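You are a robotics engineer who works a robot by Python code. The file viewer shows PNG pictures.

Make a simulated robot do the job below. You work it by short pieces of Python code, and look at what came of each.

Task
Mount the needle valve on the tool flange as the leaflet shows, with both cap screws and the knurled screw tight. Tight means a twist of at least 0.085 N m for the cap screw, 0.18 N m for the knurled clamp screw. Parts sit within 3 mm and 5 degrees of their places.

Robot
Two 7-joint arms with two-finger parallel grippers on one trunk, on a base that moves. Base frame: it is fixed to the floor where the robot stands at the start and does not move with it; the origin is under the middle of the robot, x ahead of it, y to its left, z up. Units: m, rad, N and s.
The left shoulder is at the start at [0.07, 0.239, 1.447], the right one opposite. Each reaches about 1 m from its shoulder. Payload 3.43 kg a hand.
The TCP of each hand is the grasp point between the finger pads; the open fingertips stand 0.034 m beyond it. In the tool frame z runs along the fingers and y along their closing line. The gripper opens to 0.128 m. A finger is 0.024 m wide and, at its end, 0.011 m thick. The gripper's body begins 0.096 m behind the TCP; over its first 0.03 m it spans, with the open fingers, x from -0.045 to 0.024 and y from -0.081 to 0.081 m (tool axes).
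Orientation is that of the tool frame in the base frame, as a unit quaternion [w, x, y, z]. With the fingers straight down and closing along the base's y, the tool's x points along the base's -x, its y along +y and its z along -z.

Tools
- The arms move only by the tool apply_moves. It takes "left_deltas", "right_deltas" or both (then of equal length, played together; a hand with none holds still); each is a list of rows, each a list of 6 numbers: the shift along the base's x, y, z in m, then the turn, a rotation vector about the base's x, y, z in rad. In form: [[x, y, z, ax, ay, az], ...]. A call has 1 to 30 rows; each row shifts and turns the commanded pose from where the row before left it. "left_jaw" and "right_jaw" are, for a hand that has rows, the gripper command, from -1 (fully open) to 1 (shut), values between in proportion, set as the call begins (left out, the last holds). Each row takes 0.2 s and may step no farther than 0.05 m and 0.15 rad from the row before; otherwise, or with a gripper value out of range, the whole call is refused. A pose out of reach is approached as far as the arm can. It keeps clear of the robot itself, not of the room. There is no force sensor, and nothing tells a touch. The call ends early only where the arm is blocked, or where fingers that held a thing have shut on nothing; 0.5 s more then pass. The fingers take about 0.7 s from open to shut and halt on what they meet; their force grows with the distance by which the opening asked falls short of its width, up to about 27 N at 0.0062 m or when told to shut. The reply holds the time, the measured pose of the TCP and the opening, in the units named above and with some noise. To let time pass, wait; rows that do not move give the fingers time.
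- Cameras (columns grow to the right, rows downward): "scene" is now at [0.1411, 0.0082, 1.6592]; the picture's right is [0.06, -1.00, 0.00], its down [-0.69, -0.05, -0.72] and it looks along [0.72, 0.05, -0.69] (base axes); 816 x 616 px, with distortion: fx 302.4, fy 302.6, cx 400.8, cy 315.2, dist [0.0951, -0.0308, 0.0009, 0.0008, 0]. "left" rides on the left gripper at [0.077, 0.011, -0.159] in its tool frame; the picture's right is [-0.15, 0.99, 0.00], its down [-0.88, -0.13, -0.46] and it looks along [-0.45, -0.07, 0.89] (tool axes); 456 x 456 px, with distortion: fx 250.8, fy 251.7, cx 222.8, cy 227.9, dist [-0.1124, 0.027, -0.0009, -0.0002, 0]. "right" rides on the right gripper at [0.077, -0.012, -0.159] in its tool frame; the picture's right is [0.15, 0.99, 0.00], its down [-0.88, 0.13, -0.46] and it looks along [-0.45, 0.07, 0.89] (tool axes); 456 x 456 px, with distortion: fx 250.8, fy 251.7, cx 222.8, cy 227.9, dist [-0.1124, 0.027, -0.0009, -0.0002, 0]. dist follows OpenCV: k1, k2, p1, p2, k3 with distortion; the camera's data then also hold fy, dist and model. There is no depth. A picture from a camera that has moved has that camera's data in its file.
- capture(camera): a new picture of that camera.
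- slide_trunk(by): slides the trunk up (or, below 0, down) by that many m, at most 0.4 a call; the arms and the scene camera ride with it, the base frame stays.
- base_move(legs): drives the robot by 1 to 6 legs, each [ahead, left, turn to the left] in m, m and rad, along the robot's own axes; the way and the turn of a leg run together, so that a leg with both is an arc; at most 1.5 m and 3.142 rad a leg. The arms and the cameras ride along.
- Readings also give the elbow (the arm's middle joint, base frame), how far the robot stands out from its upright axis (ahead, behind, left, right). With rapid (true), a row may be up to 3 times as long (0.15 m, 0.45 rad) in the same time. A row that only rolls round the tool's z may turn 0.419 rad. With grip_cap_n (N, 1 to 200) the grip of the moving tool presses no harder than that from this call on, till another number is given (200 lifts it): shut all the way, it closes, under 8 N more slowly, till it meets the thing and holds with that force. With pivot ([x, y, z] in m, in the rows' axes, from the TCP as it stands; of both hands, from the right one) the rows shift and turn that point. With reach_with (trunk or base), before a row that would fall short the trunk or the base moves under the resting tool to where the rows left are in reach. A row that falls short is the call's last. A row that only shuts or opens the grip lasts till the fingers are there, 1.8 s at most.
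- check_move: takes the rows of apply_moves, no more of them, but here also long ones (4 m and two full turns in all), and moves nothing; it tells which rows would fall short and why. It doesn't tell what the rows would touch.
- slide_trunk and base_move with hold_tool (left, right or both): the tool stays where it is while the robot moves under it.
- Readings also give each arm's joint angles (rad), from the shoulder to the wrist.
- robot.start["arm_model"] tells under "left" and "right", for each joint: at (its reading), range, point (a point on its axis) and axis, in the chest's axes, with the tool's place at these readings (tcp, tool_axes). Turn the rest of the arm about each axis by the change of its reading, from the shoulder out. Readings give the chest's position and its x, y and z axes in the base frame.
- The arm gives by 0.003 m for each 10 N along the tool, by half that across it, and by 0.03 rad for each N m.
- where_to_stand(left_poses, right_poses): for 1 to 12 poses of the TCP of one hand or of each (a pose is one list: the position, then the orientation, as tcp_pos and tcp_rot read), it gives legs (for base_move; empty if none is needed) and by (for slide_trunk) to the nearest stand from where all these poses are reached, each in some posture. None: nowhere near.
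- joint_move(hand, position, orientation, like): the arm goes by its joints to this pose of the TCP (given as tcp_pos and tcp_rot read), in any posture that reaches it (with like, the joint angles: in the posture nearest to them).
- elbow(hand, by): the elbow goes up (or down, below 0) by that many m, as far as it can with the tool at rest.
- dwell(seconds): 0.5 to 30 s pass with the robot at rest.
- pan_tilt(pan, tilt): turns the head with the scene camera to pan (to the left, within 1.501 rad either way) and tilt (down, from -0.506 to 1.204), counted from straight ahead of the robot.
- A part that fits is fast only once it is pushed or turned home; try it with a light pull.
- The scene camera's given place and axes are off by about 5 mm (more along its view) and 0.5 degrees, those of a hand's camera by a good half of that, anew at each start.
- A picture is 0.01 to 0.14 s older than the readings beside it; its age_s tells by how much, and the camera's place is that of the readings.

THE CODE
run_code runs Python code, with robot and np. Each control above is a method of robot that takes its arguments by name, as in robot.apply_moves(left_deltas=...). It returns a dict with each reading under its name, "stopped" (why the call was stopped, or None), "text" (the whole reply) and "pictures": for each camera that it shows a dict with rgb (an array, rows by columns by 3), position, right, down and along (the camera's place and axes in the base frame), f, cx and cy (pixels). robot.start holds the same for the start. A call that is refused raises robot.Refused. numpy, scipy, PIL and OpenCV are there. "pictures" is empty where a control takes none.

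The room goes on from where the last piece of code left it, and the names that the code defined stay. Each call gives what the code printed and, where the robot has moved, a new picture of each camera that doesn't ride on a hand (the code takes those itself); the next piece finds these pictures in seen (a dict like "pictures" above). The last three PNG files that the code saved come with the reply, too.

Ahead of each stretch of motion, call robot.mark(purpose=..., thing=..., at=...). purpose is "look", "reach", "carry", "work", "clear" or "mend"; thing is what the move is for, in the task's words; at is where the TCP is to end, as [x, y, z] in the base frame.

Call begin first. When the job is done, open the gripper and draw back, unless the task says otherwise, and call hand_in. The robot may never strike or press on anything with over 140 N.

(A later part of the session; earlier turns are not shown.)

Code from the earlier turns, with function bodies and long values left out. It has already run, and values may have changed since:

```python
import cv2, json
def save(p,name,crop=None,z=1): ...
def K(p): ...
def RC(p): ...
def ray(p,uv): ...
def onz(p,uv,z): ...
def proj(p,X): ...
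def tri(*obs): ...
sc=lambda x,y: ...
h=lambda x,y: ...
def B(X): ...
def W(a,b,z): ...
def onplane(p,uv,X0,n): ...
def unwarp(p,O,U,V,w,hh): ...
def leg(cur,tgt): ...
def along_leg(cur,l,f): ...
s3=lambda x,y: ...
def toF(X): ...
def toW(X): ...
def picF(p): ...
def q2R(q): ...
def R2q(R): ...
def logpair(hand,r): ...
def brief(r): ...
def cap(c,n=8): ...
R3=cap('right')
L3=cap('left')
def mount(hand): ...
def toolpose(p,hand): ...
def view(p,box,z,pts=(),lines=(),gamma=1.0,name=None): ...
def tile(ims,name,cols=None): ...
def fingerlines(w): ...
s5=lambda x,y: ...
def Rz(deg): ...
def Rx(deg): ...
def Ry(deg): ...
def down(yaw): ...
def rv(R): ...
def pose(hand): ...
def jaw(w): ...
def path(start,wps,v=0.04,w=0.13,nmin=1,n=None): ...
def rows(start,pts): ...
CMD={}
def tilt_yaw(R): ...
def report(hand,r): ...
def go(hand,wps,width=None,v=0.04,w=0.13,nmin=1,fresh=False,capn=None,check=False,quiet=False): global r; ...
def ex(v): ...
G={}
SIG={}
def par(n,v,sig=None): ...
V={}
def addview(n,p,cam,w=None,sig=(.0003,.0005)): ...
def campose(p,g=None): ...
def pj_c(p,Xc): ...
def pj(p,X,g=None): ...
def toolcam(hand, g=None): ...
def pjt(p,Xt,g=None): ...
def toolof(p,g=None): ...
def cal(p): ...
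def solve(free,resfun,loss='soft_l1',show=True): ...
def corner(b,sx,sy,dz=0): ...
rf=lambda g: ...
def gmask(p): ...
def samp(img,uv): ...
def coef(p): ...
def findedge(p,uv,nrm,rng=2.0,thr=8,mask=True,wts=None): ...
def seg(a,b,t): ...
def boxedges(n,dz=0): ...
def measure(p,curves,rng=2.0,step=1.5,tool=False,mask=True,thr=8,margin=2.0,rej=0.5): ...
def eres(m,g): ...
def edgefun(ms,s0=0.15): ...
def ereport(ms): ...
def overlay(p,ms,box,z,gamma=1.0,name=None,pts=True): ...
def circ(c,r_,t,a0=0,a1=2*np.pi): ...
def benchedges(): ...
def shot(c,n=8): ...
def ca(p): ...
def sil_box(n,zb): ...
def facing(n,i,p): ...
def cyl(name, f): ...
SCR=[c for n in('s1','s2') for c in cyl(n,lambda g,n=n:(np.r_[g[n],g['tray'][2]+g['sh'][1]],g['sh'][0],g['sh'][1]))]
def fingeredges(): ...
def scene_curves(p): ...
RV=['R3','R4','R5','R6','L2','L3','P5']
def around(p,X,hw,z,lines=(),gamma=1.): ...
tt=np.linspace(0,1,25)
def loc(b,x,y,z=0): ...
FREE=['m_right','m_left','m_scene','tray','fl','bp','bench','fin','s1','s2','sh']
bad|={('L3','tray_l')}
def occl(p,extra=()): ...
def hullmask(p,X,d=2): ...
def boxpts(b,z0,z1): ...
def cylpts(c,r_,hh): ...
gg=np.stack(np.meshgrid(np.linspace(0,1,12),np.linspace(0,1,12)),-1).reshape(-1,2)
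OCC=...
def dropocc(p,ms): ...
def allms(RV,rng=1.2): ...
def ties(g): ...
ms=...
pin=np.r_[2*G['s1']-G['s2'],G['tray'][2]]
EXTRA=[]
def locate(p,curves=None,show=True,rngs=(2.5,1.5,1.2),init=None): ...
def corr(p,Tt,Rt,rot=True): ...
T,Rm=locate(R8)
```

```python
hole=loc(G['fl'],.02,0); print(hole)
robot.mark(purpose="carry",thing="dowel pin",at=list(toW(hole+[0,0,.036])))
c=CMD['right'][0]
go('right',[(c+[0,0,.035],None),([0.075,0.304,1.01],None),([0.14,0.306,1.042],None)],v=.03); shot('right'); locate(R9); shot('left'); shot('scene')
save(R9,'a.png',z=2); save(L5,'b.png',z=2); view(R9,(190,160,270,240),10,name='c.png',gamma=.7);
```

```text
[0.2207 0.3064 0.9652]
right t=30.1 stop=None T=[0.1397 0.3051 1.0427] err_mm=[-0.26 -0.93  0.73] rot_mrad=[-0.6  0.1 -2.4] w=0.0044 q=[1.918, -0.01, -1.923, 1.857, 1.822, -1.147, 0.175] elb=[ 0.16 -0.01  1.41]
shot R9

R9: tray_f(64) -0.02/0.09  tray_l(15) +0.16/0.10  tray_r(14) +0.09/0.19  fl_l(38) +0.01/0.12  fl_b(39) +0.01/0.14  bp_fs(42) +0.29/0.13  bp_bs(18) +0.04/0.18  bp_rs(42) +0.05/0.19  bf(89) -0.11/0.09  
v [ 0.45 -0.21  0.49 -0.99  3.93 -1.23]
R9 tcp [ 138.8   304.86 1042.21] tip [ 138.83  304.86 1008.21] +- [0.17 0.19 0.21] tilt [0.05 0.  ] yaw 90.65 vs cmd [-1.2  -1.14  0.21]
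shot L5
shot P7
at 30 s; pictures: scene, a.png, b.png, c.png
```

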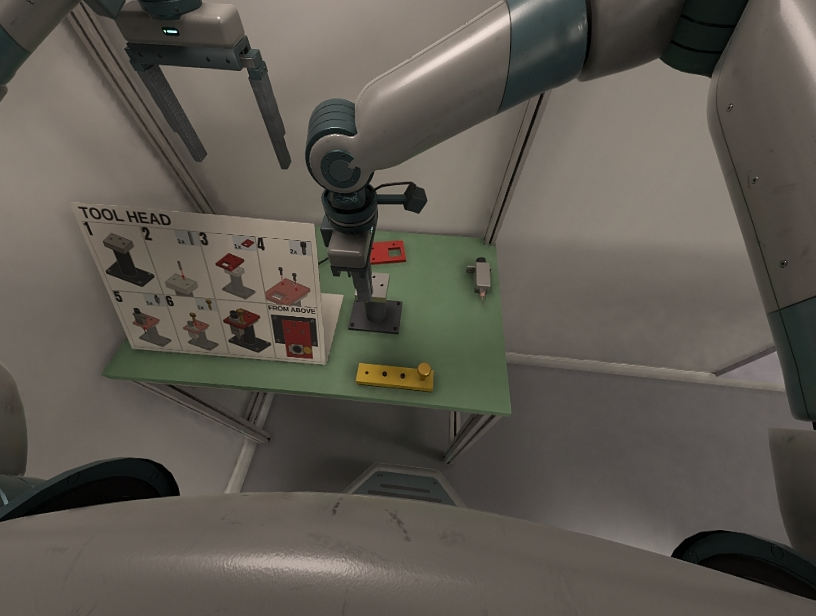

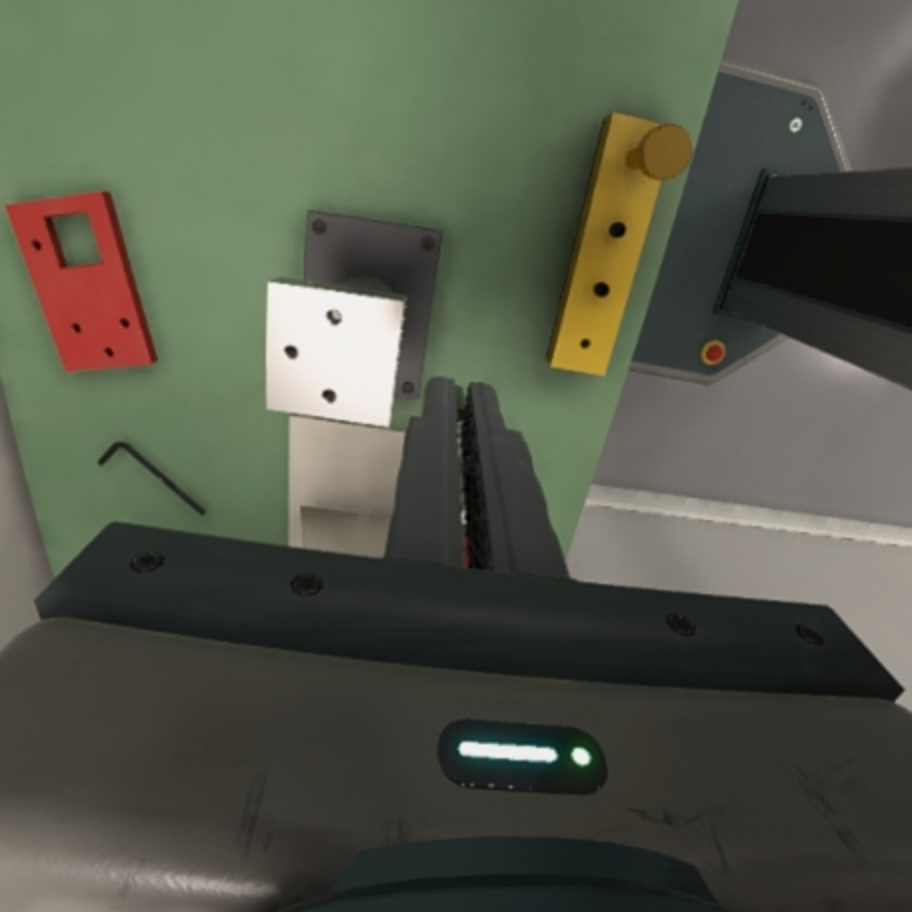

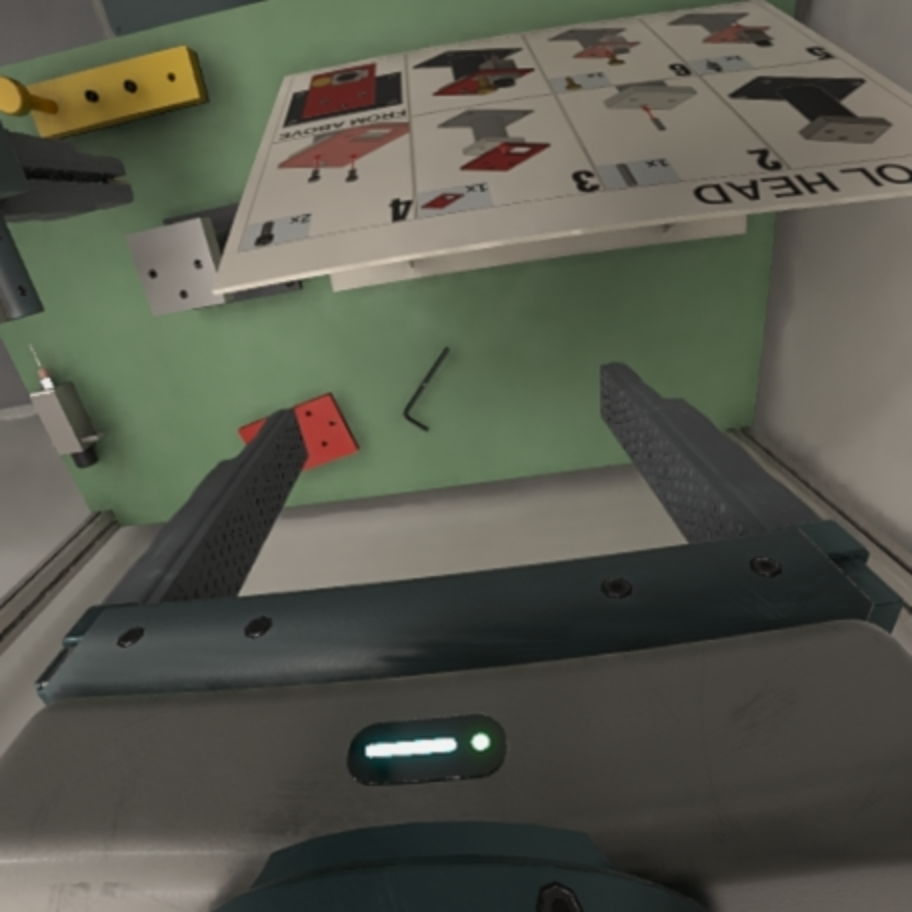

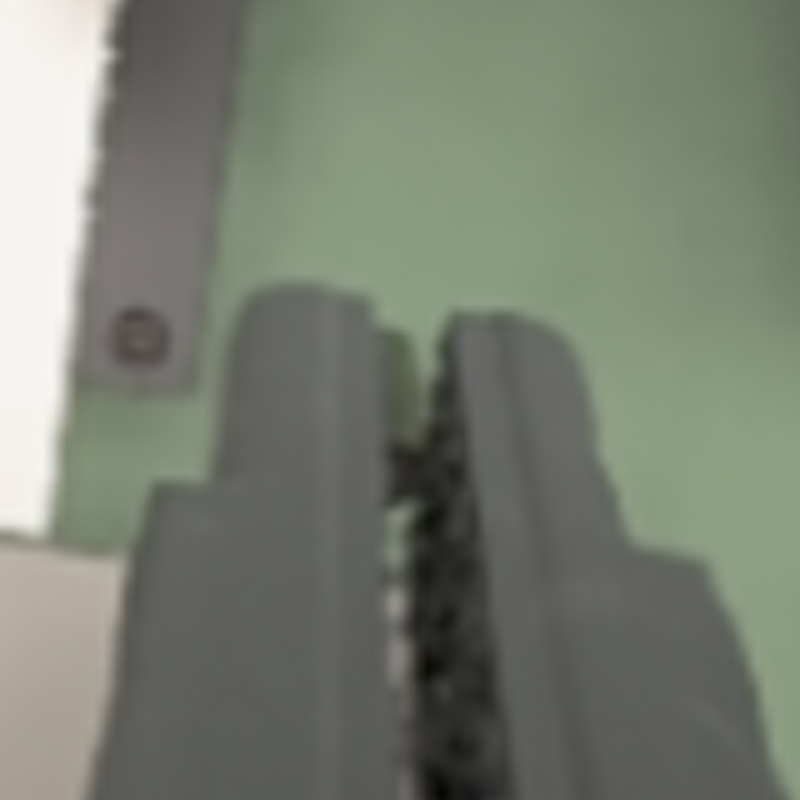

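```python
for z in(.027,.044,.047,.05,.053,.056): print(z,pjt(R9,[[.003,0,z],[.0022,0,z],[-.0025,0,z]]).ravel())
pc=[onz(cal(R9),h(*uv),.8485) for uv in((5,205),(104,192),(152,362),(65,371),(45,216),(86,212),(103,263),(60,268),(37,245),(77,328),(125,323),(109,352))]
print(np.array(pc))
cen=np.mean(pc[:4],0); u=(pc[2]+pc[3]-pc[0]-pc[1]); a=np.arctan2(u[1],u[0]); print(cen,np.degrees(a)); print((np.array(pc)-cen)@Rz(np.degrees(a))*1e3)
locate(L5,init=L3)
T,Rm=toolof(R9)
tile([around(L5,T+Rm[:,2]*.04,20,16,[circ(T+Rm[:,2]*z,.003,tt) for z in(.027,.05)],gamma=.8),around(R9,G['fl'][:3],40,8,[circ(c,.003,tt) for c in [loc(G['fl'],.02,0),loc(G['fl'],0,.02),loc(G['fl'],0,-.02)]],gamma=1.5)],'a.png')
view(R9,(0,85,110,265),6,name='b.png');
```

```text
0.027 [229.357  202.7527 229.194  203.6745 228.2475 209.0283]
0.044 [228.8823 195.4888 228.7318 196.3566 227.8563 201.4017]
0.047 [228.8053 194.3126 228.6568 195.1715 227.7928 200.1654]
0.05 [228.7302 193.1653 228.5836 194.0154 227.7308 198.9589]
0.053 [228.6568 192.0457 228.5121 192.8872 227.6702 197.7813]
0.056 [228.5852 190.9529 228.4423 191.7859 227.611  196.6315]
[[0.4563 0.269  0.8485]
 [0.3833 0.2526 0.8485]
 [0.358  0.3674 0.8485]
 [0.4307 0.385  0.8485]
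 [0.428  0.2727 0.8485]
 [0.3975 0.2667 0.8485]
 [0.3888 0.2992 0.8485]
 [0.4221 0.3067 0.8485]
 [0.4372 0.2928 0.8485]
 [0.4152 0.3491 0.8485]
 [0.3764 0.3403 0.8485]
 [0.3918 0.3644 0.8485]]
[0.4071 0.3185 0.8485] 102.44360215777854
[[-58.9748 -37.4194   0.    ]
 [-59.2524  37.4194   0.    ]
 [ 58.3677  37.4112   0.    ]
 [ 59.8595 -37.4112   0.    ]
 [-49.2202 -10.5503   0.    ]
 [-48.5235  20.4674   0.    ]
 [-14.8691  22.0238   0.    ]
 [-14.7886 -12.0751   0.    ]
 [-31.5856 -23.8644   0.    ]
 [ 28.1736 -14.5309   0.    ]
 [ 27.8518  25.225    0.    ]
 [ 48.1083   5.0713   0.    ]]

L5: tray_f(44) +0.06/0.06  tray_l(15) +0.03/0.10  tray_b(51) +0.08/0.14  fl_f(23) +0.01/0.13  fl_l(13) -0.03/0.07  fl_b(20) -0.07/0.14  bp_fs(19) +0.01/0.11  bp_bs(19) +0.03/0.12  bf(59) -0.02/0.09  
v [ 0.26  0.75  0.05  1.92 -1.08 -4.54]
L5 tcp [ 270.74  512.55 1201.52] tip [ 270.59  512.4  1167.52] +- [0.29 0.35 0.47] tilt [-0.25 -0.25] yaw 0.41 vs cmd None
L5 origin 38 71; R9 origin 125 138;
at 30 s; pictures: a.png, b.png
```

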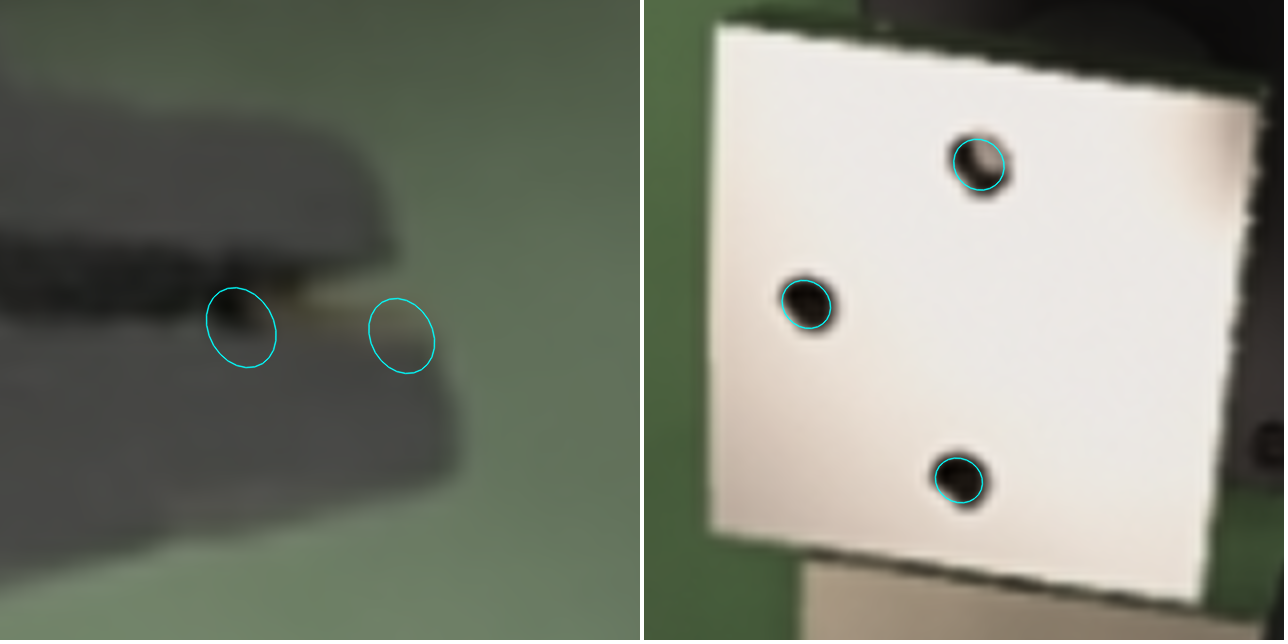

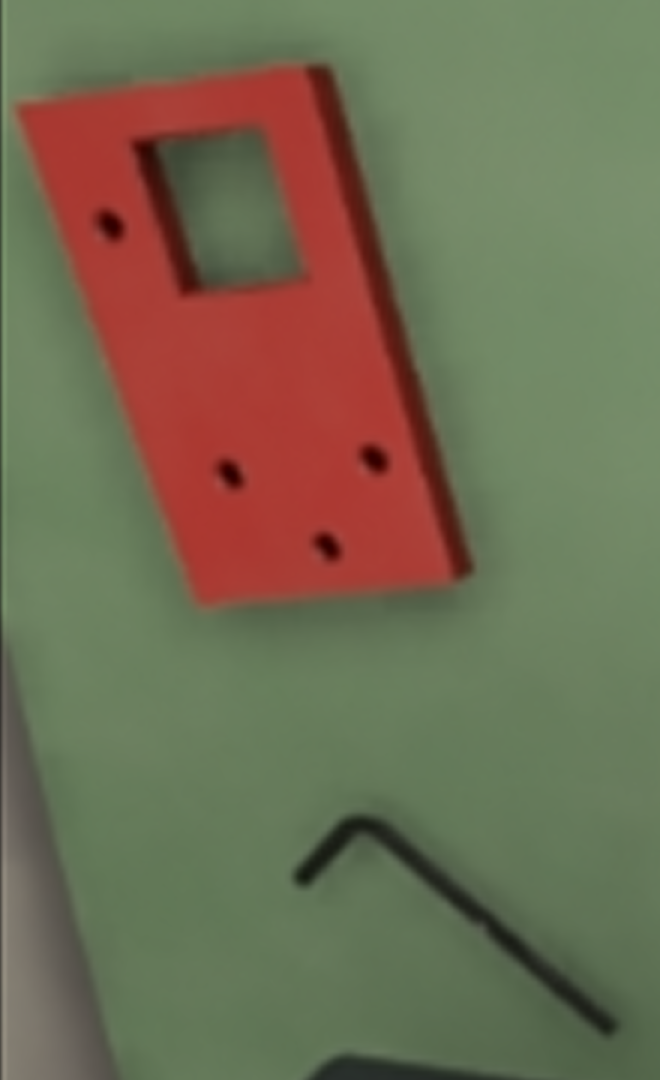

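```python
par('pl0',[cen[0],cen[1],.8485,a,.059,.0375],[.01,.01,.005,.05,.01,.01]); par('hr',[.02,.02,.0034],[.001,.001,.001])
def flholes(which=(0,1,2)):
    P_=lambda g:[(g['hr'][0],0),(0,g['hr'][1]),(0,-g['hr'][1])]
    return [(f'flh{i}',lambda g,t,p,i=i:circ(loc(g['fl'],*P_(g)[i]),g['hr'][2],t)) for i in which]
STATE=dict(plate='bench',holes=(0,1,2))
def topor_sil(n,p,zb,lim=.3):
    T_=boxedges(n);S_=sil_box(n,zb); o=[]
    for i in range(4):
        f=facing(n,i,p)
        if f<=0: o.append(T_[i])
        elif f>lim: o+= [T_[i],S_[i]]
    return o
def scene_curves(p):
    st=p.setdefault('state',dict(STATE))
    cu=[c for i,c in enumerate(boxedges('tray')) if not 0<facing('tray',i,p)<0.25]
    if st['plate']!='on': cu+=[c for i,c in enumerate(boxedges('fl')) if not 0<facing('fl',i,p)<0.15]
    cu+=sil_box('bp',lambda g:g['bench'][2])
    be=benchedges()
    if p['position'][0]>0: cu.append(be[0])
    if p['position'][1]>0: cu.append(be[1])
    if st['plate']=='bench': cu+=topor_sil('pl0',p,lambda g:g['bench'][2],.6)
    return cu
def allms(RV,rng=1.2):
    ms=[]
    for v in RV:
        p=V[v]; m_=measure(p,scene_curves(p),rng=rng)
        if v[0]=='R' and p['state'].get('scr',True): m_+=measure(p,SCR,rng=rng,margin=.5,step=1)
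        if v in HV: m_+=measure(p,flholes(p['state']['holes']),rng=rng,margin=.3,step=1)
        if v in FV: m_+=[m for m in measure(p,fingeredges(),tool=True,rng=1.2) if p['w']>.05 or not m['name'].endswith('-1')]
        ms+=dropocc(p,m_)
    return ms
FV=['R3','R4','R5','R6','L3']; HV=['R9']
bad|={('P5','pl0_'+x) for x in('f','l','b','r','fs','ls','bs','rs')}
def BA(RV,show=True,its=2):
    global ms
    for it in range(its):
        ms=allms(RV)
        if it: 
            for m in ms: m['w']=1/np.sqrt(1+np.mean(eres(m,G)**2)/.3**2)
        ef=edgefun(ms)
        o=solve(FREE+['v_'+v for v in RV]+['w_'+v for v in RV if v in FV],lambda g:np.r_[ef(g),ties(g)],show=show and it==its-1)
    if show: ereport(ms)
FREE+=['pl0','hr']; RV=['R3','R4','R5','R6','R8','R9','L2','L3','P5']; BA(RV,its=3)
pin=np.r_[2*G['s1']-G['s2'],G['tray'][2]]; T,Rm=toolof(R8); print('pin in tool',Rm.T@(pin-T),Rm.T@(loc(G['tray'],0,.06)-T))
hole=loc(G['fl'],.02,0); print(hole)
go('right',[corr(R9,hole+[0,0,.053+.006],down(90.37))],v=.03); shot('right'); locate(R10)
save(R10,'a.png',z=2)
```

```text
m_right [-5.52  1.52 -0.87 -1.78  3.34 -4.59] +- [0.23 0.37 0.56 1.22 1.09 0.94]
m_left [-0.24 -0.12 -4.6  -0.1  -0.06  3.12] +- [0.45 0.47 0.54 1.91 2.03 1.16]
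m_scene [ 0.46 -0.86  6.48  2.65 -0.24 -5.78] +- [1.44 1.5  1.06 3.4  3.33 3.23]
tray [ 47.02 240.97 860.84   6.18  20.06  79.92] +- [0.38 0.39 0.71 1.43 0.03 0.08]
fl [201.05 306.37 965.38   6.17  32.03  32.02] +- [0.37 0.4  0.68 1.42 0.04 0.05]
bp [201.07 306.39 848.43   6.15  45.05  60.04] +- [0.38 0.41 0.74 1.44 0.06 0.06]
bench [  4.01   1.59 840.79   6.17] +- [0.58 0.51 0.77 1.42]
fin [11.8  34.16  0.57] +- [0.26 0.48 0.08]
s1 [ 46.87 263.  ] +- [0.38 0.38]
s2 [ 47.1  225.02] +- [0.39 0.38]
sh [4.7  4.29] +- [0.03 0.32]
pl0 [ 407.11  318.48  850.04 1794.16   59.72   36.79] +- [0.54 0.6  0.78 2.24 0.11 0.1 ]
hr [19.73 20.04  3.4 ] +- [0.18 0.11 0.06]
v_R3 [ 0.62 -0.91 -0.26  2.08 -0.85  0.27] +- [0.47 0.43 0.35 1.28 1.26 1.16]
v_R4 [-0.07  0.19 -0.04  1.97 -3.65 -0.12] +- [0.37 0.42 0.33 1.46 1.09 1.11]
v_R5 [-0.02 -0.28 -0.24  1.1   0.16 -0.49] +- [0.33 0.36 0.31 1.29 1.09 1.08]
v_R6 [-1.01 -0.54 -0.19  0.12  0.53  0.56] +- [0.36 0.43 0.32 1.6  1.26 1.14]
v_R8 [ 0.86 -0.2  -0.35  1.02 -1.09  1.19] +- [0.38 0.44 0.35 1.84 1.36 1.18]
v_R9 [-0.17  0.1   0.47 -0.29  4.16 -0.75] +- [0.36 0.38 0.32 1.32 1.09 1.08]
v_L2 [ 0.41  0.01  0.02 -2.21 -1.73 -4.24] +- [0.57 0.58 0.52 1.74 1.65 1.58]
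v_L3 [-0.08  0.48  0.08  1.64 -0.96 -3.54] +- [0.6  0.53 0.51 1.83 1.79 1.88]
v_P5 [ 0.01 -0.02  0.05  0.24 -0.02 -0.52] +- [0.69 0.69 0.7  2.88 2.88 2.88]
w_R3 [-0.02] +- [0.09]
w_R4 [0.07] +- [0.08]
w_R5 [-0.03] +- [0.09]
w_R6 [0.] +- [0.09]
w_L3 [-0.01] +- [0.1]

R3: tray_f(56) +0.00/0.09  tray_l(19) +0.03/0.06  fl_f(29) +0.00/0.11  fl_b(21) +0.05/0.10  fl_r(29) +0.05/0.08  bp_fs(43) +0.18/0.11  bp_bs(11) -0.00/0.10  bp_rs(34) -0.02/0.08  bf(97) -0.09/0.20  br(99) -0.09/0.16  pl0_l(20) +0.08/0.09  pl0_ls(20) -0.07/0.09  s1T(10) +0.01/0.09  s1B(10) +0.03/0.04  s2T(10) +0.04/0.06  s2B(10) +0.08/0.05  ftip1(11) +0.04/0.09  ffar1(30) -0.10/0.11  ftip-1(11) -0.02/0.12  ffar-1(28) -0.01/0.11  
R4: tray_f(64) +0.03/0.06  tray_l(17) +0.03/0.07  tray_r(20) +0.03/0.06  fl_f(30) +0.02/0.08  fl_r(30) -0.05/0.07  bp_fs(32) -0.04/0.05  bp_bs(23) +0.04/0.09  bp_rs(34) +0.11/0.07  bf(174) +0.07/0.18  br(42) +0.07/0.09  s1T(10) +0.13/0.06  s1B(10) -0.00/0.09  s2T(11) +0.06/0.05  s2B(10) +0.13/0.09  ftip1(11) +0.07/0.10  ffar1(25) +0.05/0.13  ftip-1(11) +0.04/0.16  ffar-1(25) -0.01/0.24  
R5: tray_f(74) +0.00/0.11  tray_l(7) -0.08/0.07  tray_b(95) +0.05/0.09  tray_r(23) -0.00/0.10  fl_f(34) +0.00/0.08  fl_b(21) -0.04/0.07  fl_r(42) -0.02/0.12  bp_fs(48) -0.08/0.09  bp_ls(17) +0.15/0.15  bp_bs(24) -0.02/0.10  bp_rs(43) -0.00/0.11  bf(64) +0.14/0.18  pl0_l(40) -0.04/0.05  pl0_ls(46) +0.04/0.06  pl0_b(6) -0.06/0.13  s1T(12) +0.13/0.07  s1B(11) +0.01/0.14  s2T(13) +0.09/0.09  s2B(12) +0.19/0.07  ftip1(11) -0.17/0.12  ffar1(26) +0.07/0.12  
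R6: tray_f(88) -0.02/0.09  tray_l(9) -0.13/0.12  tray_b(111) +0.01/0.12  tray_r(8) -0.08/0.14  fl_f(50) +0.00/0.09  bp_fs(74) -0.04/0.11  bp_ls(41) -0.04/0.16  bp_bs(31) +0.03/0.10  bp_rs(56) -0.04/0.15  bf(37) +0.08/0.11  s1T(16) -0.06/0.05  s1B(16) -0.00/0.06  s2T(17) -0.06/0.05  s2B(17) -0.07/0.11  ftip1(11) -0.13/0.10  ffar1(26) +0.13/0.17  
R8: tray_f(94) -0.03/0.10  tray_b(124) -0.04/0.11  bp_fs(82) -0.03/0.11  bp_ls(44) -0.05/0.23  bp_bs(9) -0.02/0.11  bp_rs(62) -0.06/0.17  bf(35) -0.02/0.13  s1T(18) -0.14/0.06  s1B(18) -0.08/0.09  s2T(20) -0.14/0.07  s2B(20) -0.16/0.07  
R9: tray_f(64) -0.04/0.09  tray_l(15) +0.15/0.10  tray_r(14) +0.09/0.19  fl_l(38) +0.03/0.12  fl_b(39) +0.11/0.14  fl_r(43) +0.01/0.13  bp_fs(42) +0.19/0.13  bp_bs(18) +0.08/0.18  bp_rs(42) +0.06/0.19  bf(88) -0.12/0.10  pl0_f(29) -0.00/0.14  pl0_l(57) -0.02/0.09  pl0_ls(56) +0.01/0.08  pl0_b(26) +0.03/0.06  pl0_r(53) -0.02/0.07  s1T(10) +0.12/0.07  s1B(10) +0.10/0.08  s2T(10) +0.06/0.05  s2B(10) +0.12/0.09  flh0(20) +0.29/0.19  flh1(17) -0.01/0.18  flh2(19) -0.19/0.19  
L2: tray_b(33) -0.00/0.11  fl_f(18) -0.05/0.12  fl_l(14) -0.03/0.08  fl_r(14) +0.07/0.07  bp_fs(30) -0.00/0.10  bp_ls(19) +0.07/0.17  bp_bs(10) -0.10/0.19  bp_rs(14) -0.00/0.16  br(33) +0.03/0.11  
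L3: tray_f(44) +0.11/0.06  tray_b(51) +0.03/0.12  fl_f(23) -0.08/0.12  fl_b(14) -0.16/0.15  fl_r(21) +0.00/0.08  bp_fs(20) +0.01/0.08  bp_bs(19) +0.01/0.12  bf(64) -0.08/0.08  pl0_r(13) +0.04/0.07  ftip1(11) -0.05/0.07  ffar1(28) +0.04/0.06  ftip-1(10) -0.03/0.06  ffar-1(29) +0.04/0.13  
P5: tray_f(45) +0.01/0.13  tray_l(9) -0.03/0.13  tray_b(34) +0.01/0.15  tray_r(9) -0.07/0.11  fl_f(18) +0.07/0.13  fl_l(13) -0.03/0.13  fl_b(17) +0.07/0.12  bp_fs(31) -0.07/0.10  bp_ls(14) +0.05/0.16  bp_bs(8) -0.12/0.12  bp_rs(18) +0.01/0.13  br(42) -0.03/0.13  
pin in tool [-0.0001 -0.0002  0.0355] [-0.0001 -0.0002  0.0355]
[0.2211 0.3065 0.9654]
right t=31.5 stop=None T=[0.2198 0.3053 1.0247] err_mm=[-1.89 -2.05  0.66] rot_mrad=[-1.4  2.   4.8] w=0.0044 q=[1.84, -0.003, -1.948, 1.621, 1.833, -1.192, -0.054] elb=[ 0.17 -0.01  1.38]
shot R10

R10: tray_f(65) +0.13/0.09  tray_l(14) -0.04/0.06  tray_b(86) +0.06/0.11  tray_r(17) +0.05/0.09  fl_f(28) -0.14/0.10  fl_b(7) -0.08/0.24  bp_fs(19) +0.15/0.10  bp_bs(33) -0.16/0.21  bp_rs(41) -0.25/0.19  bf(76) -0.14/0.16  pl0_f(33) +0.06/0.11  pl0_b(29) -0.00/0.07  pl0_r(58) +0.06/0.08  
v [-0.12 -0.2   0.14  0.46  2.01  1.08]
R10 tcp [ 219.8   304.98 1024.42] tip [219.77 304.93 990.42] +- [0.08 0.18 0.1 ] tilt [-0.05 -0.09] yaw 90.63 vs cmd [-1.91 -2.4   0.36]
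at 32 s; pictures: scene, a.png
```

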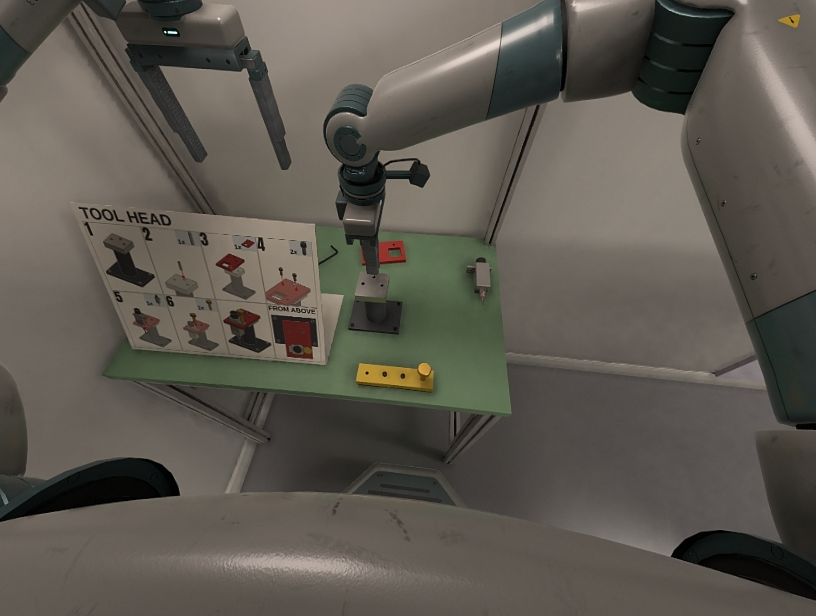

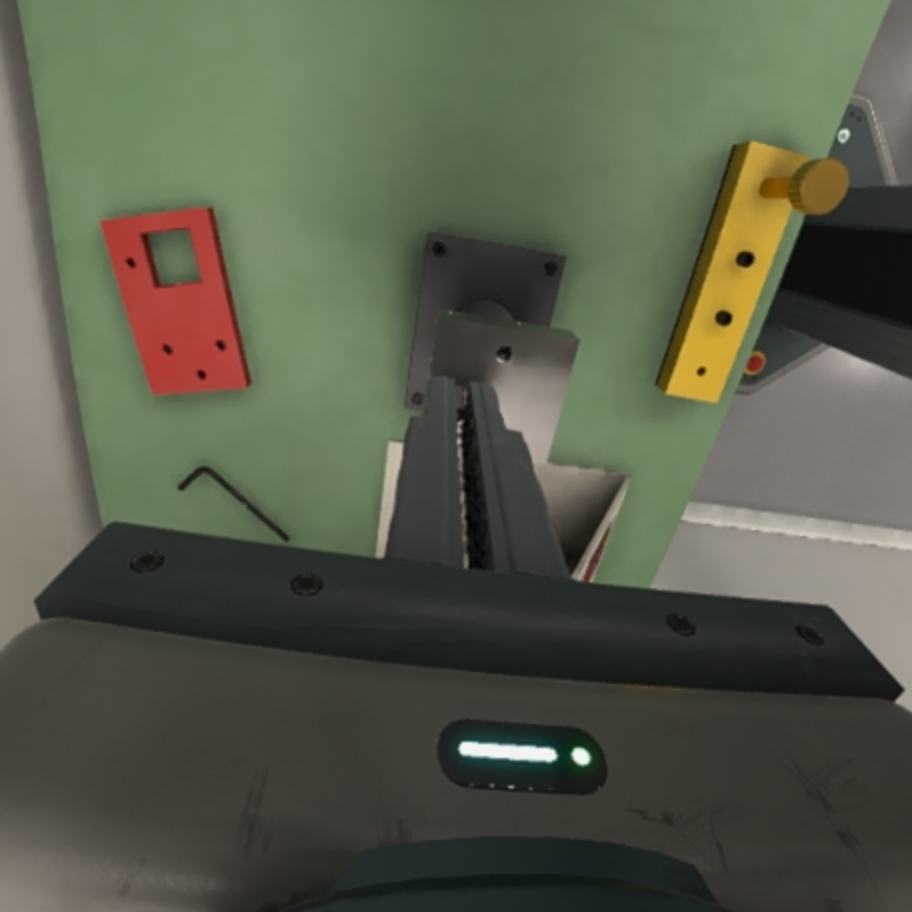

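```python
RV+=['R10']; BA(RV,show=False); T,Rm=locate(R10); hole=loc(G['fl'],.02,0); print(hole, Rm.T@(hole-T))
def flmodel(): return [circ(c,.0034,tt) for c in [loc(G['fl'],.02,0),loc(G['fl'],0,.02),loc(G['fl'],0,-.02)]]+[f(G,tt,None) for n,f in boxedges('fl')]
tile([around(R10,G['fl'][:3],45,8,flmodel(),gamma=.7),around(R10,G['fl'][:3],45,8,gamma=.7)],'a.png')
```

```text
R10: tray_f(65) +0.09/0.09  tray_l(14) -0.01/0.06  tray_b(86) +0.08/0.11  tray_r(17) +0.06/0.09  fl_f(28) -0.07/0.10  fl_b(7) -0.06/0.25  bp_fs(19) +0.13/0.10  bp_bs(33) -0.08/0.21  bp_rs(41) -0.17/0.18  bf(77) -0.09/0.16  pl0_f(33) +0.04/0.10  pl0_b(29) -0.01/0.07  pl0_r(58) +0.04/0.08  
v [-0.1  -0.23 -0.03  0.33  1.43  1.05]
R10 tcp [ 219.89  304.92 1024.57] tip [219.88 304.87 990.57] +- [0.07 0.18 0.1 ] tilt [-0.02 -0.07] yaw 90.62 vs cmd [-1.82 -2.47  0.51]
[0.2211 0.3066 0.9652] [-0.0017 -0.0013  0.0593]
R10 origin 202 153; R10 origin 202 153;
at 32 s; pictures: a.png
```

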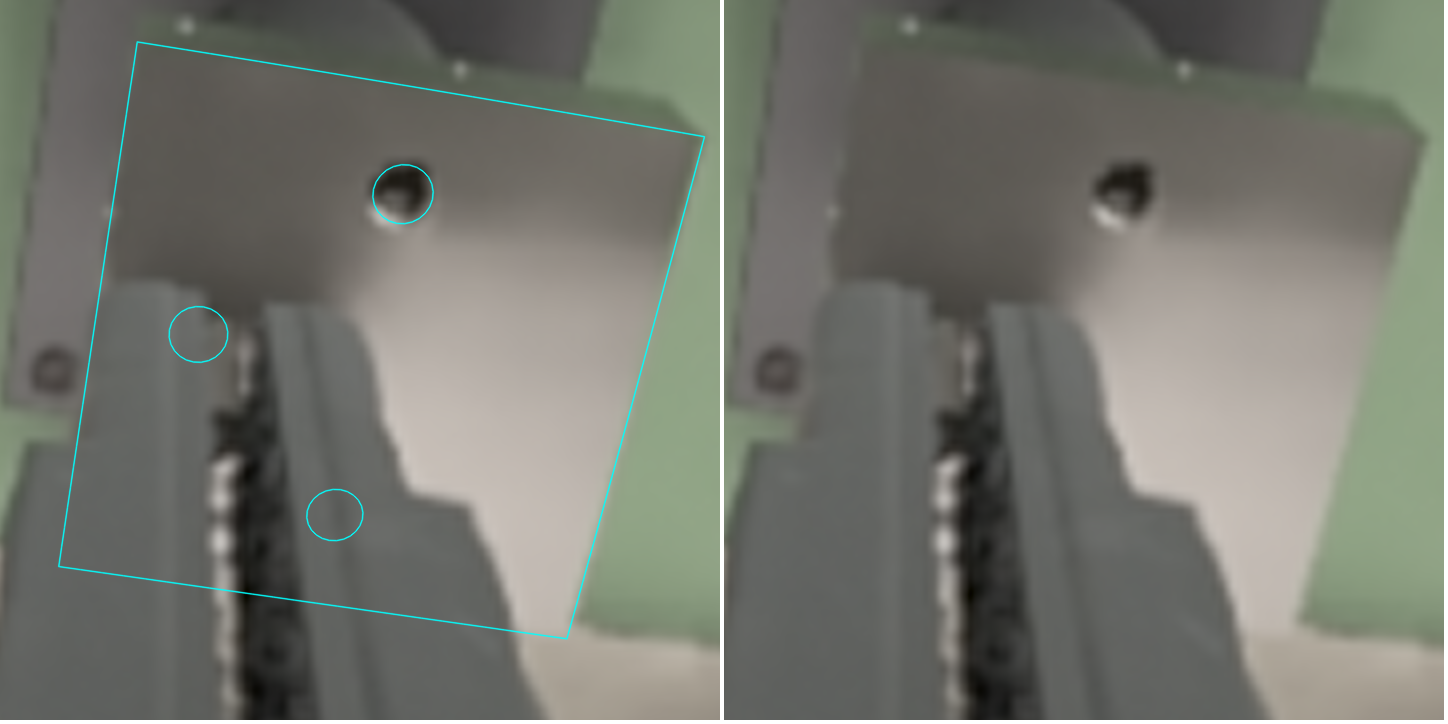

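```python
go('right',[corr(R10,hole+[-.0001,-.0001,.053+.0015],down(90.37),rot=False)],v=.004); shot('right'); T,Rm=locate(R11,show=False); print(Rm.T@(hole-T))
```

```text
right t=32.5 stop=None T=[0.2224 0.3075 1.0203] err_mm=[-0.49 -1.45  1.07] rot_mrad=[-1.7  2.7  2.7] w=0.0044 q=[1.833, -0.009, -1.951, 1.613, 1.827, -1.19, -0.056] elb=[ 0.16 -0.01  1.38]
shot R11
R11 tcp [ 221.57  307.07 1020.88] tip [221.58 307.03 986.88] +- [0.09 0.17 0.1 ] tilt [ 0.03 -0.07] yaw 90.61 vs cmd [-1.29 -1.87  1.66]
[0.0004 0.0005 0.0557]
at 33 s; pictures: scene
```

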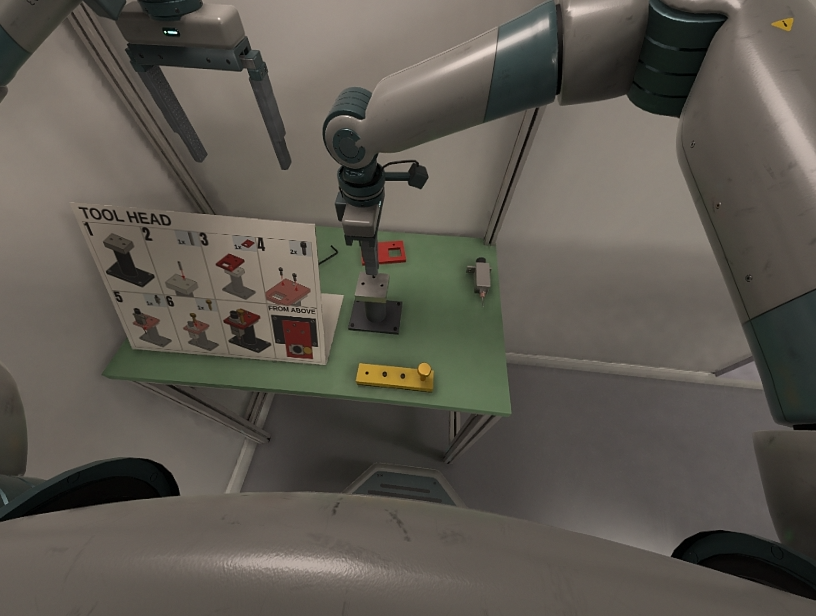

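```python
go('right',[corr(R11,hole+[-.0001,-.0001,.053+.0002],down(90.37),rot=False)],v=.004); shot('right'); T,Rm=locate(R12,show=False); print(Rm.T@(hole-T))
```

```text
right t=33.1 stop=None T=[0.2209 0.3072 1.0172] err_mm=[-1.43 -1.1   0.45] rot_mrad=[-2.2 -0.2  4. ] w=0.0044 q=[1.827, -0.009, -1.953, 1.614, 1.822, -1.187, -0.051] elb=[ 0.17 -0.01  1.37]
shot R12
R12 tcp [ 220.81  307.05 1017.76] tip [220.84 306.98 983.76] +- [0.09 0.09 0.1 ] tilt [ 0.05 -0.11] yaw 90.63 vs cmd [-1.53 -1.29  1.  ]
[ 0.0004 -0.0003  0.0525]
at 33 s; pictures: scene
```

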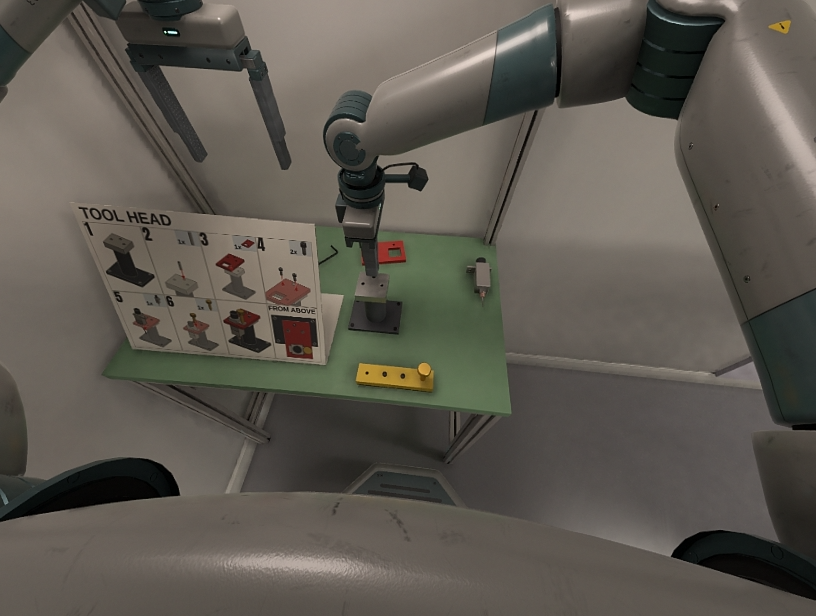

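```python
robot.mark(purpose="work",thing="dowel pin",at=list(toW(hole+[0,0,.037])))
go('right',[corr(R12,hole+[-.0001,0,.049],down(90.37),rot=False)],v=.002); shot('right'); T,Rm=locate(R13,show=False); print(Rm.T@(hole-T))
tile([view(p,(215,180,250,220),12,gamma=.6) for p in(R9,R11,R12,R13)],'a.png')
```

```text
right t=33.9 stop=None T=[0.2213 0.3081 1.0155] err_mm=[-1.27  0.19  2.23] rot_mrad=[-0.4  0.9  3. ] w=0.0044 q=[1.824, -0.007, -1.955, 1.614, 1.819, -1.183, -0.051] elb=[ 0.17 -0.01  1.37]
shot R13
R13 tcp [ 221.    306.84 1015.22] tip [221.01 306.79 981.22] +- [0.07 0.09 0.1 ] tilt [ 0.02 -0.09] yaw 90.63 vs cmd [-1.57 -1.02  1.99]
[ 0.0002 -0.0001  0.05  ]
at 34 s; pictures: scene, a.png
```

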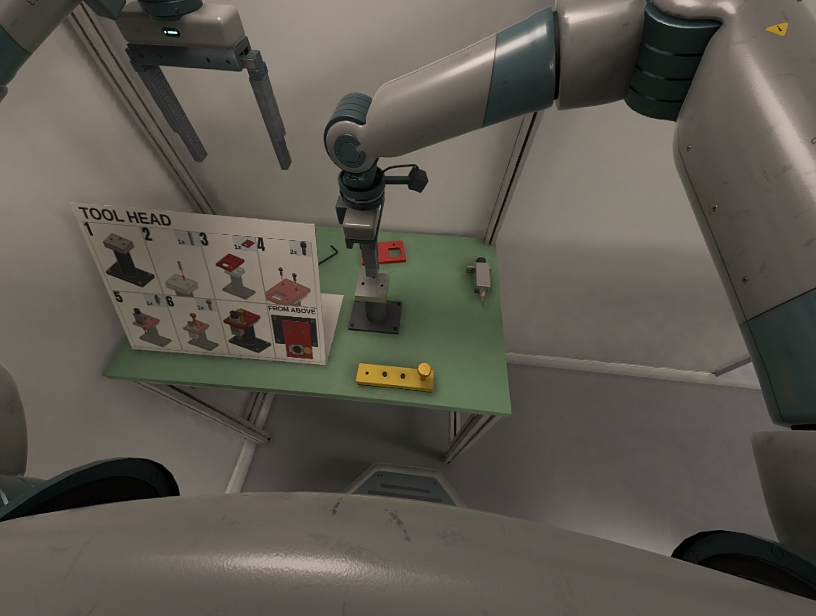

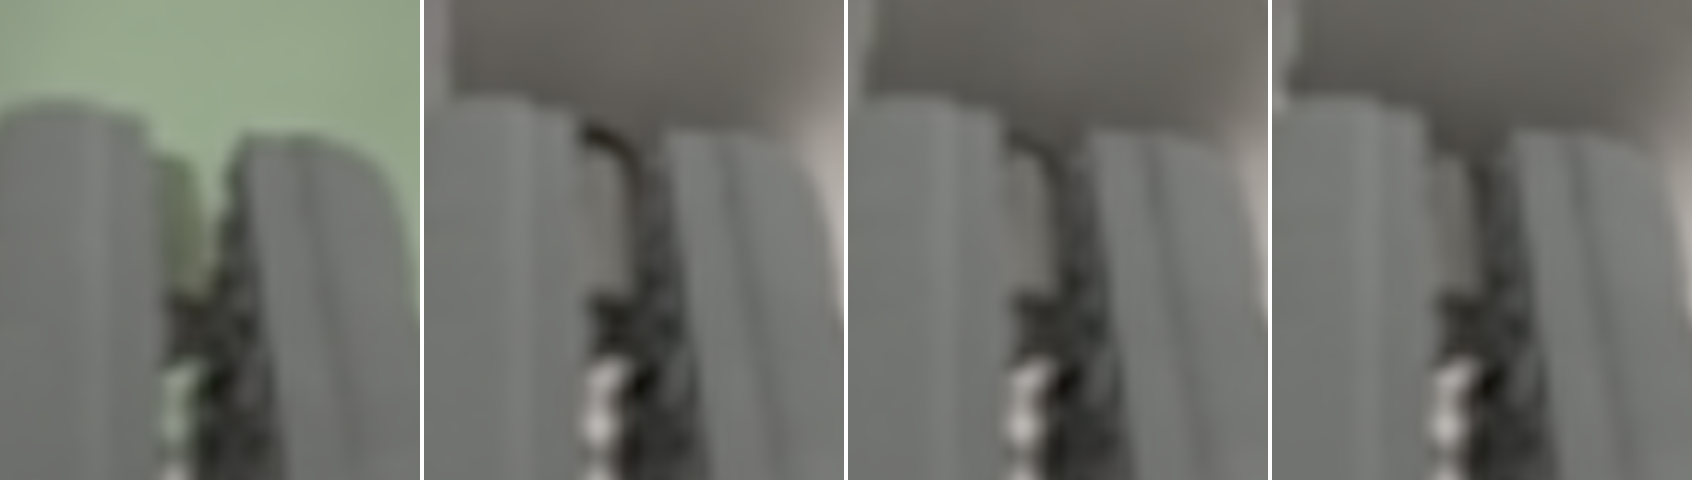

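```python
go('right',[(CMD['right'][0]+[0,-.0001,-.004],None)],v=.002); shot('right'); T,Rm=locate(R14,show=False); print(Rm.T@(hole-T))
tile([view(p,(215,180,250,220),12,gamma=.6) for p in(R9,R12,R13,R14)],'a.png')
```

```text
right t=35.0 stop=None T=[0.2201 0.3062 1.0103] err_mm=[-2.43 -1.54  1.07] rot_mrad=[4.  0.5 5.4] w=0.0044 q=[1.817, -0.005, -1.958, 1.621, 1.806, -1.175, -0.045] elb=[ 0.17 -0.01  1.37]
shot R14
R14 tcp [ 220.9   306.27 1010.78] tip [220.93 306.43 976.78] +- [0.07 0.16 0.1 ] tilt [0.05 0.27] yaw 90.62 vs cmd [-1.67 -1.5   1.55]
[-0.0001 -0.0002  0.0456]
at 35 s; pictures: scene, a.png
```

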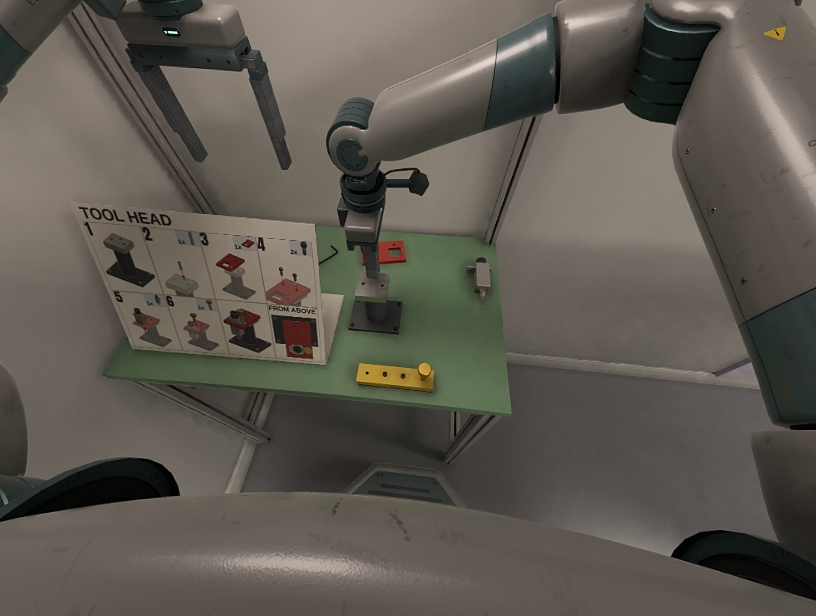

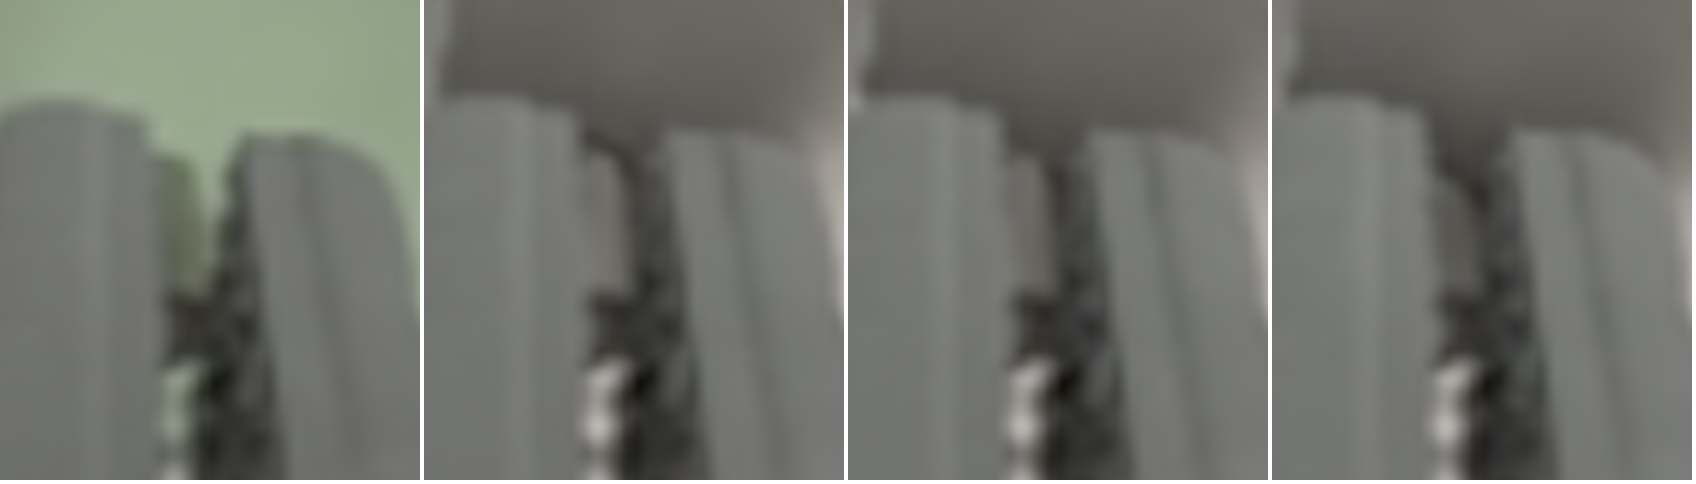

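```python
go('right',[(CMD['right'][0]+[0,0,-.008],None)],v=.003); shot('right'); T,Rm=locate(R15,show=False); print(Rm.T@(hole-T))
tile([view(p,(215,180,250,220),12,gamma=.6) for p in(R9,R13,R14,R15)],'a.png')
```

```text
right t=36.0 stop=None T=[0.2211 0.3075 1.0058] err_mm=[-1.5  -0.29  4.57] rot_mrad=[ 2.8 -3.   3.3] w=0.0044 q=[1.806, -0.009, -1.962, 1.614, 1.799, -1.173, -0.045] elb=[ 0.17 -0.01  1.37]
shot R15
R15 tcp [ 220.89  306.53 1005.93] tip [220.96 306.6  971.93] +- [0.08 0.1  0.09] tilt [0.12 0.12] yaw 90.62 vs cmd [-1.68 -1.23  4.7 ]
[ 0.     -0.0002  0.0407]
at 36 s; pictures: scene, a.png
```

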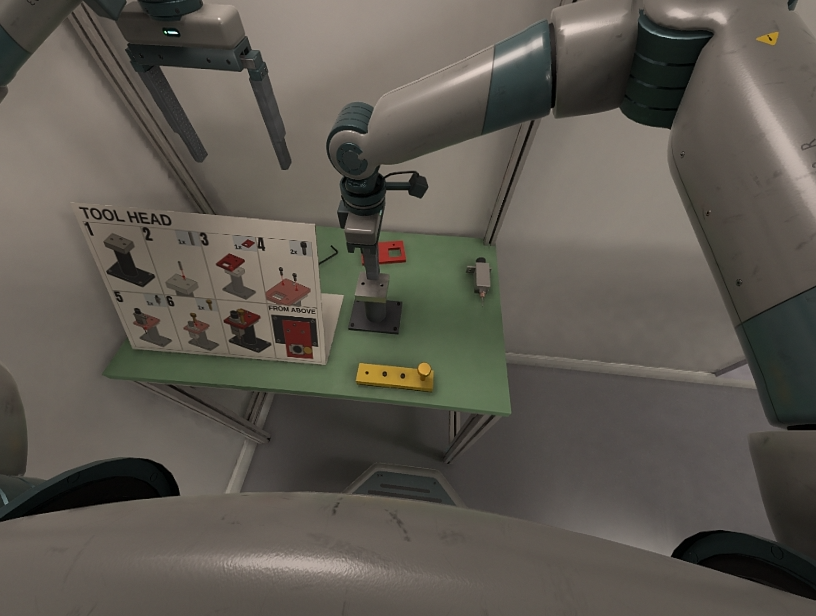

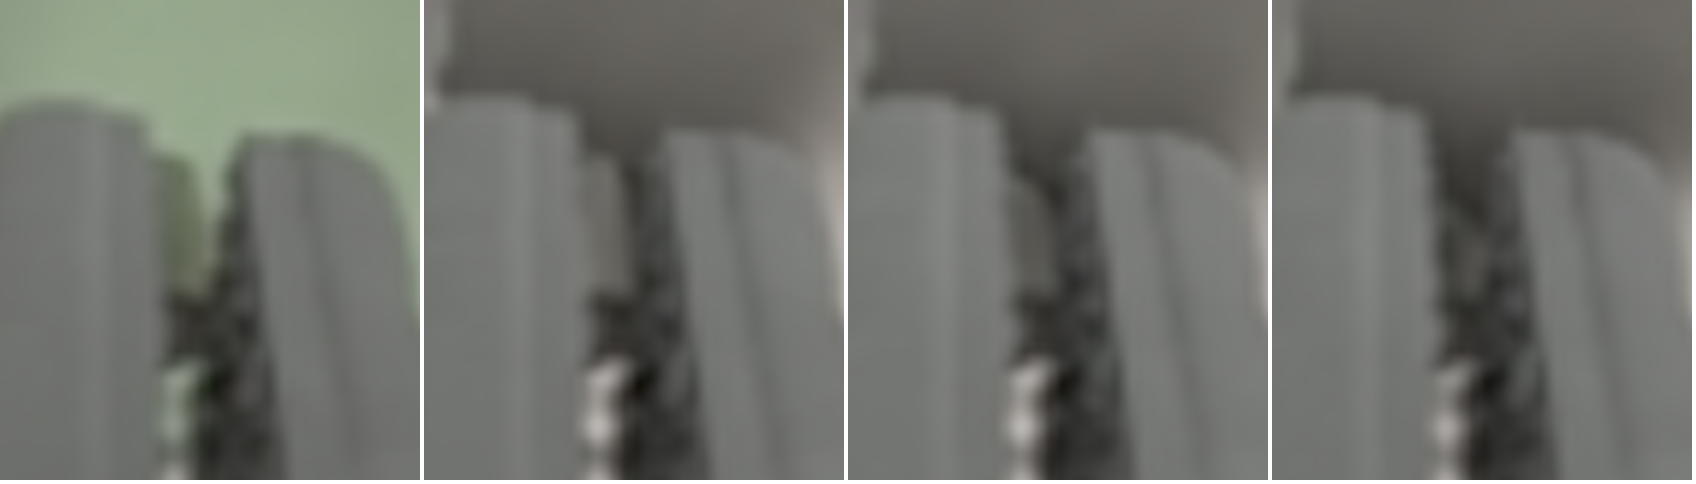

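```python
go('right',[(CMD['right'][0]+[0,0,-.0035],None)],v=.002); shot('right'); T,Rm=locate(R16,show=False); print(Rm.T@(hole-T))
tile([view(p,(215,180,250,220),12,gamma=.6) for p in(R9,R14,R15,R16)],'a.png')
```

```text
right t=36.8 stop=None T=[0.2207 0.3065 1.0042] err_mm=[-1.83 -1.21  6.51] rot_mrad=[-1.7 -2.4  3.8] w=0.0045 q=[1.805, -0.012, -1.963, 1.611, 1.796, -1.175, -0.044] elb=[ 0.17 -0.01  1.37]
shot R16
R16 tcp [ 220.74  306.57 1004.57] tip [220.91 306.58 970.57] +- [0.08 0.09 0.09] tilt [0.3  0.01] yaw 90.61 vs cmd [-1.83 -1.19  6.84]
[ 0.     -0.0002  0.0393]
at 37 s; pictures: scene, a.png
```

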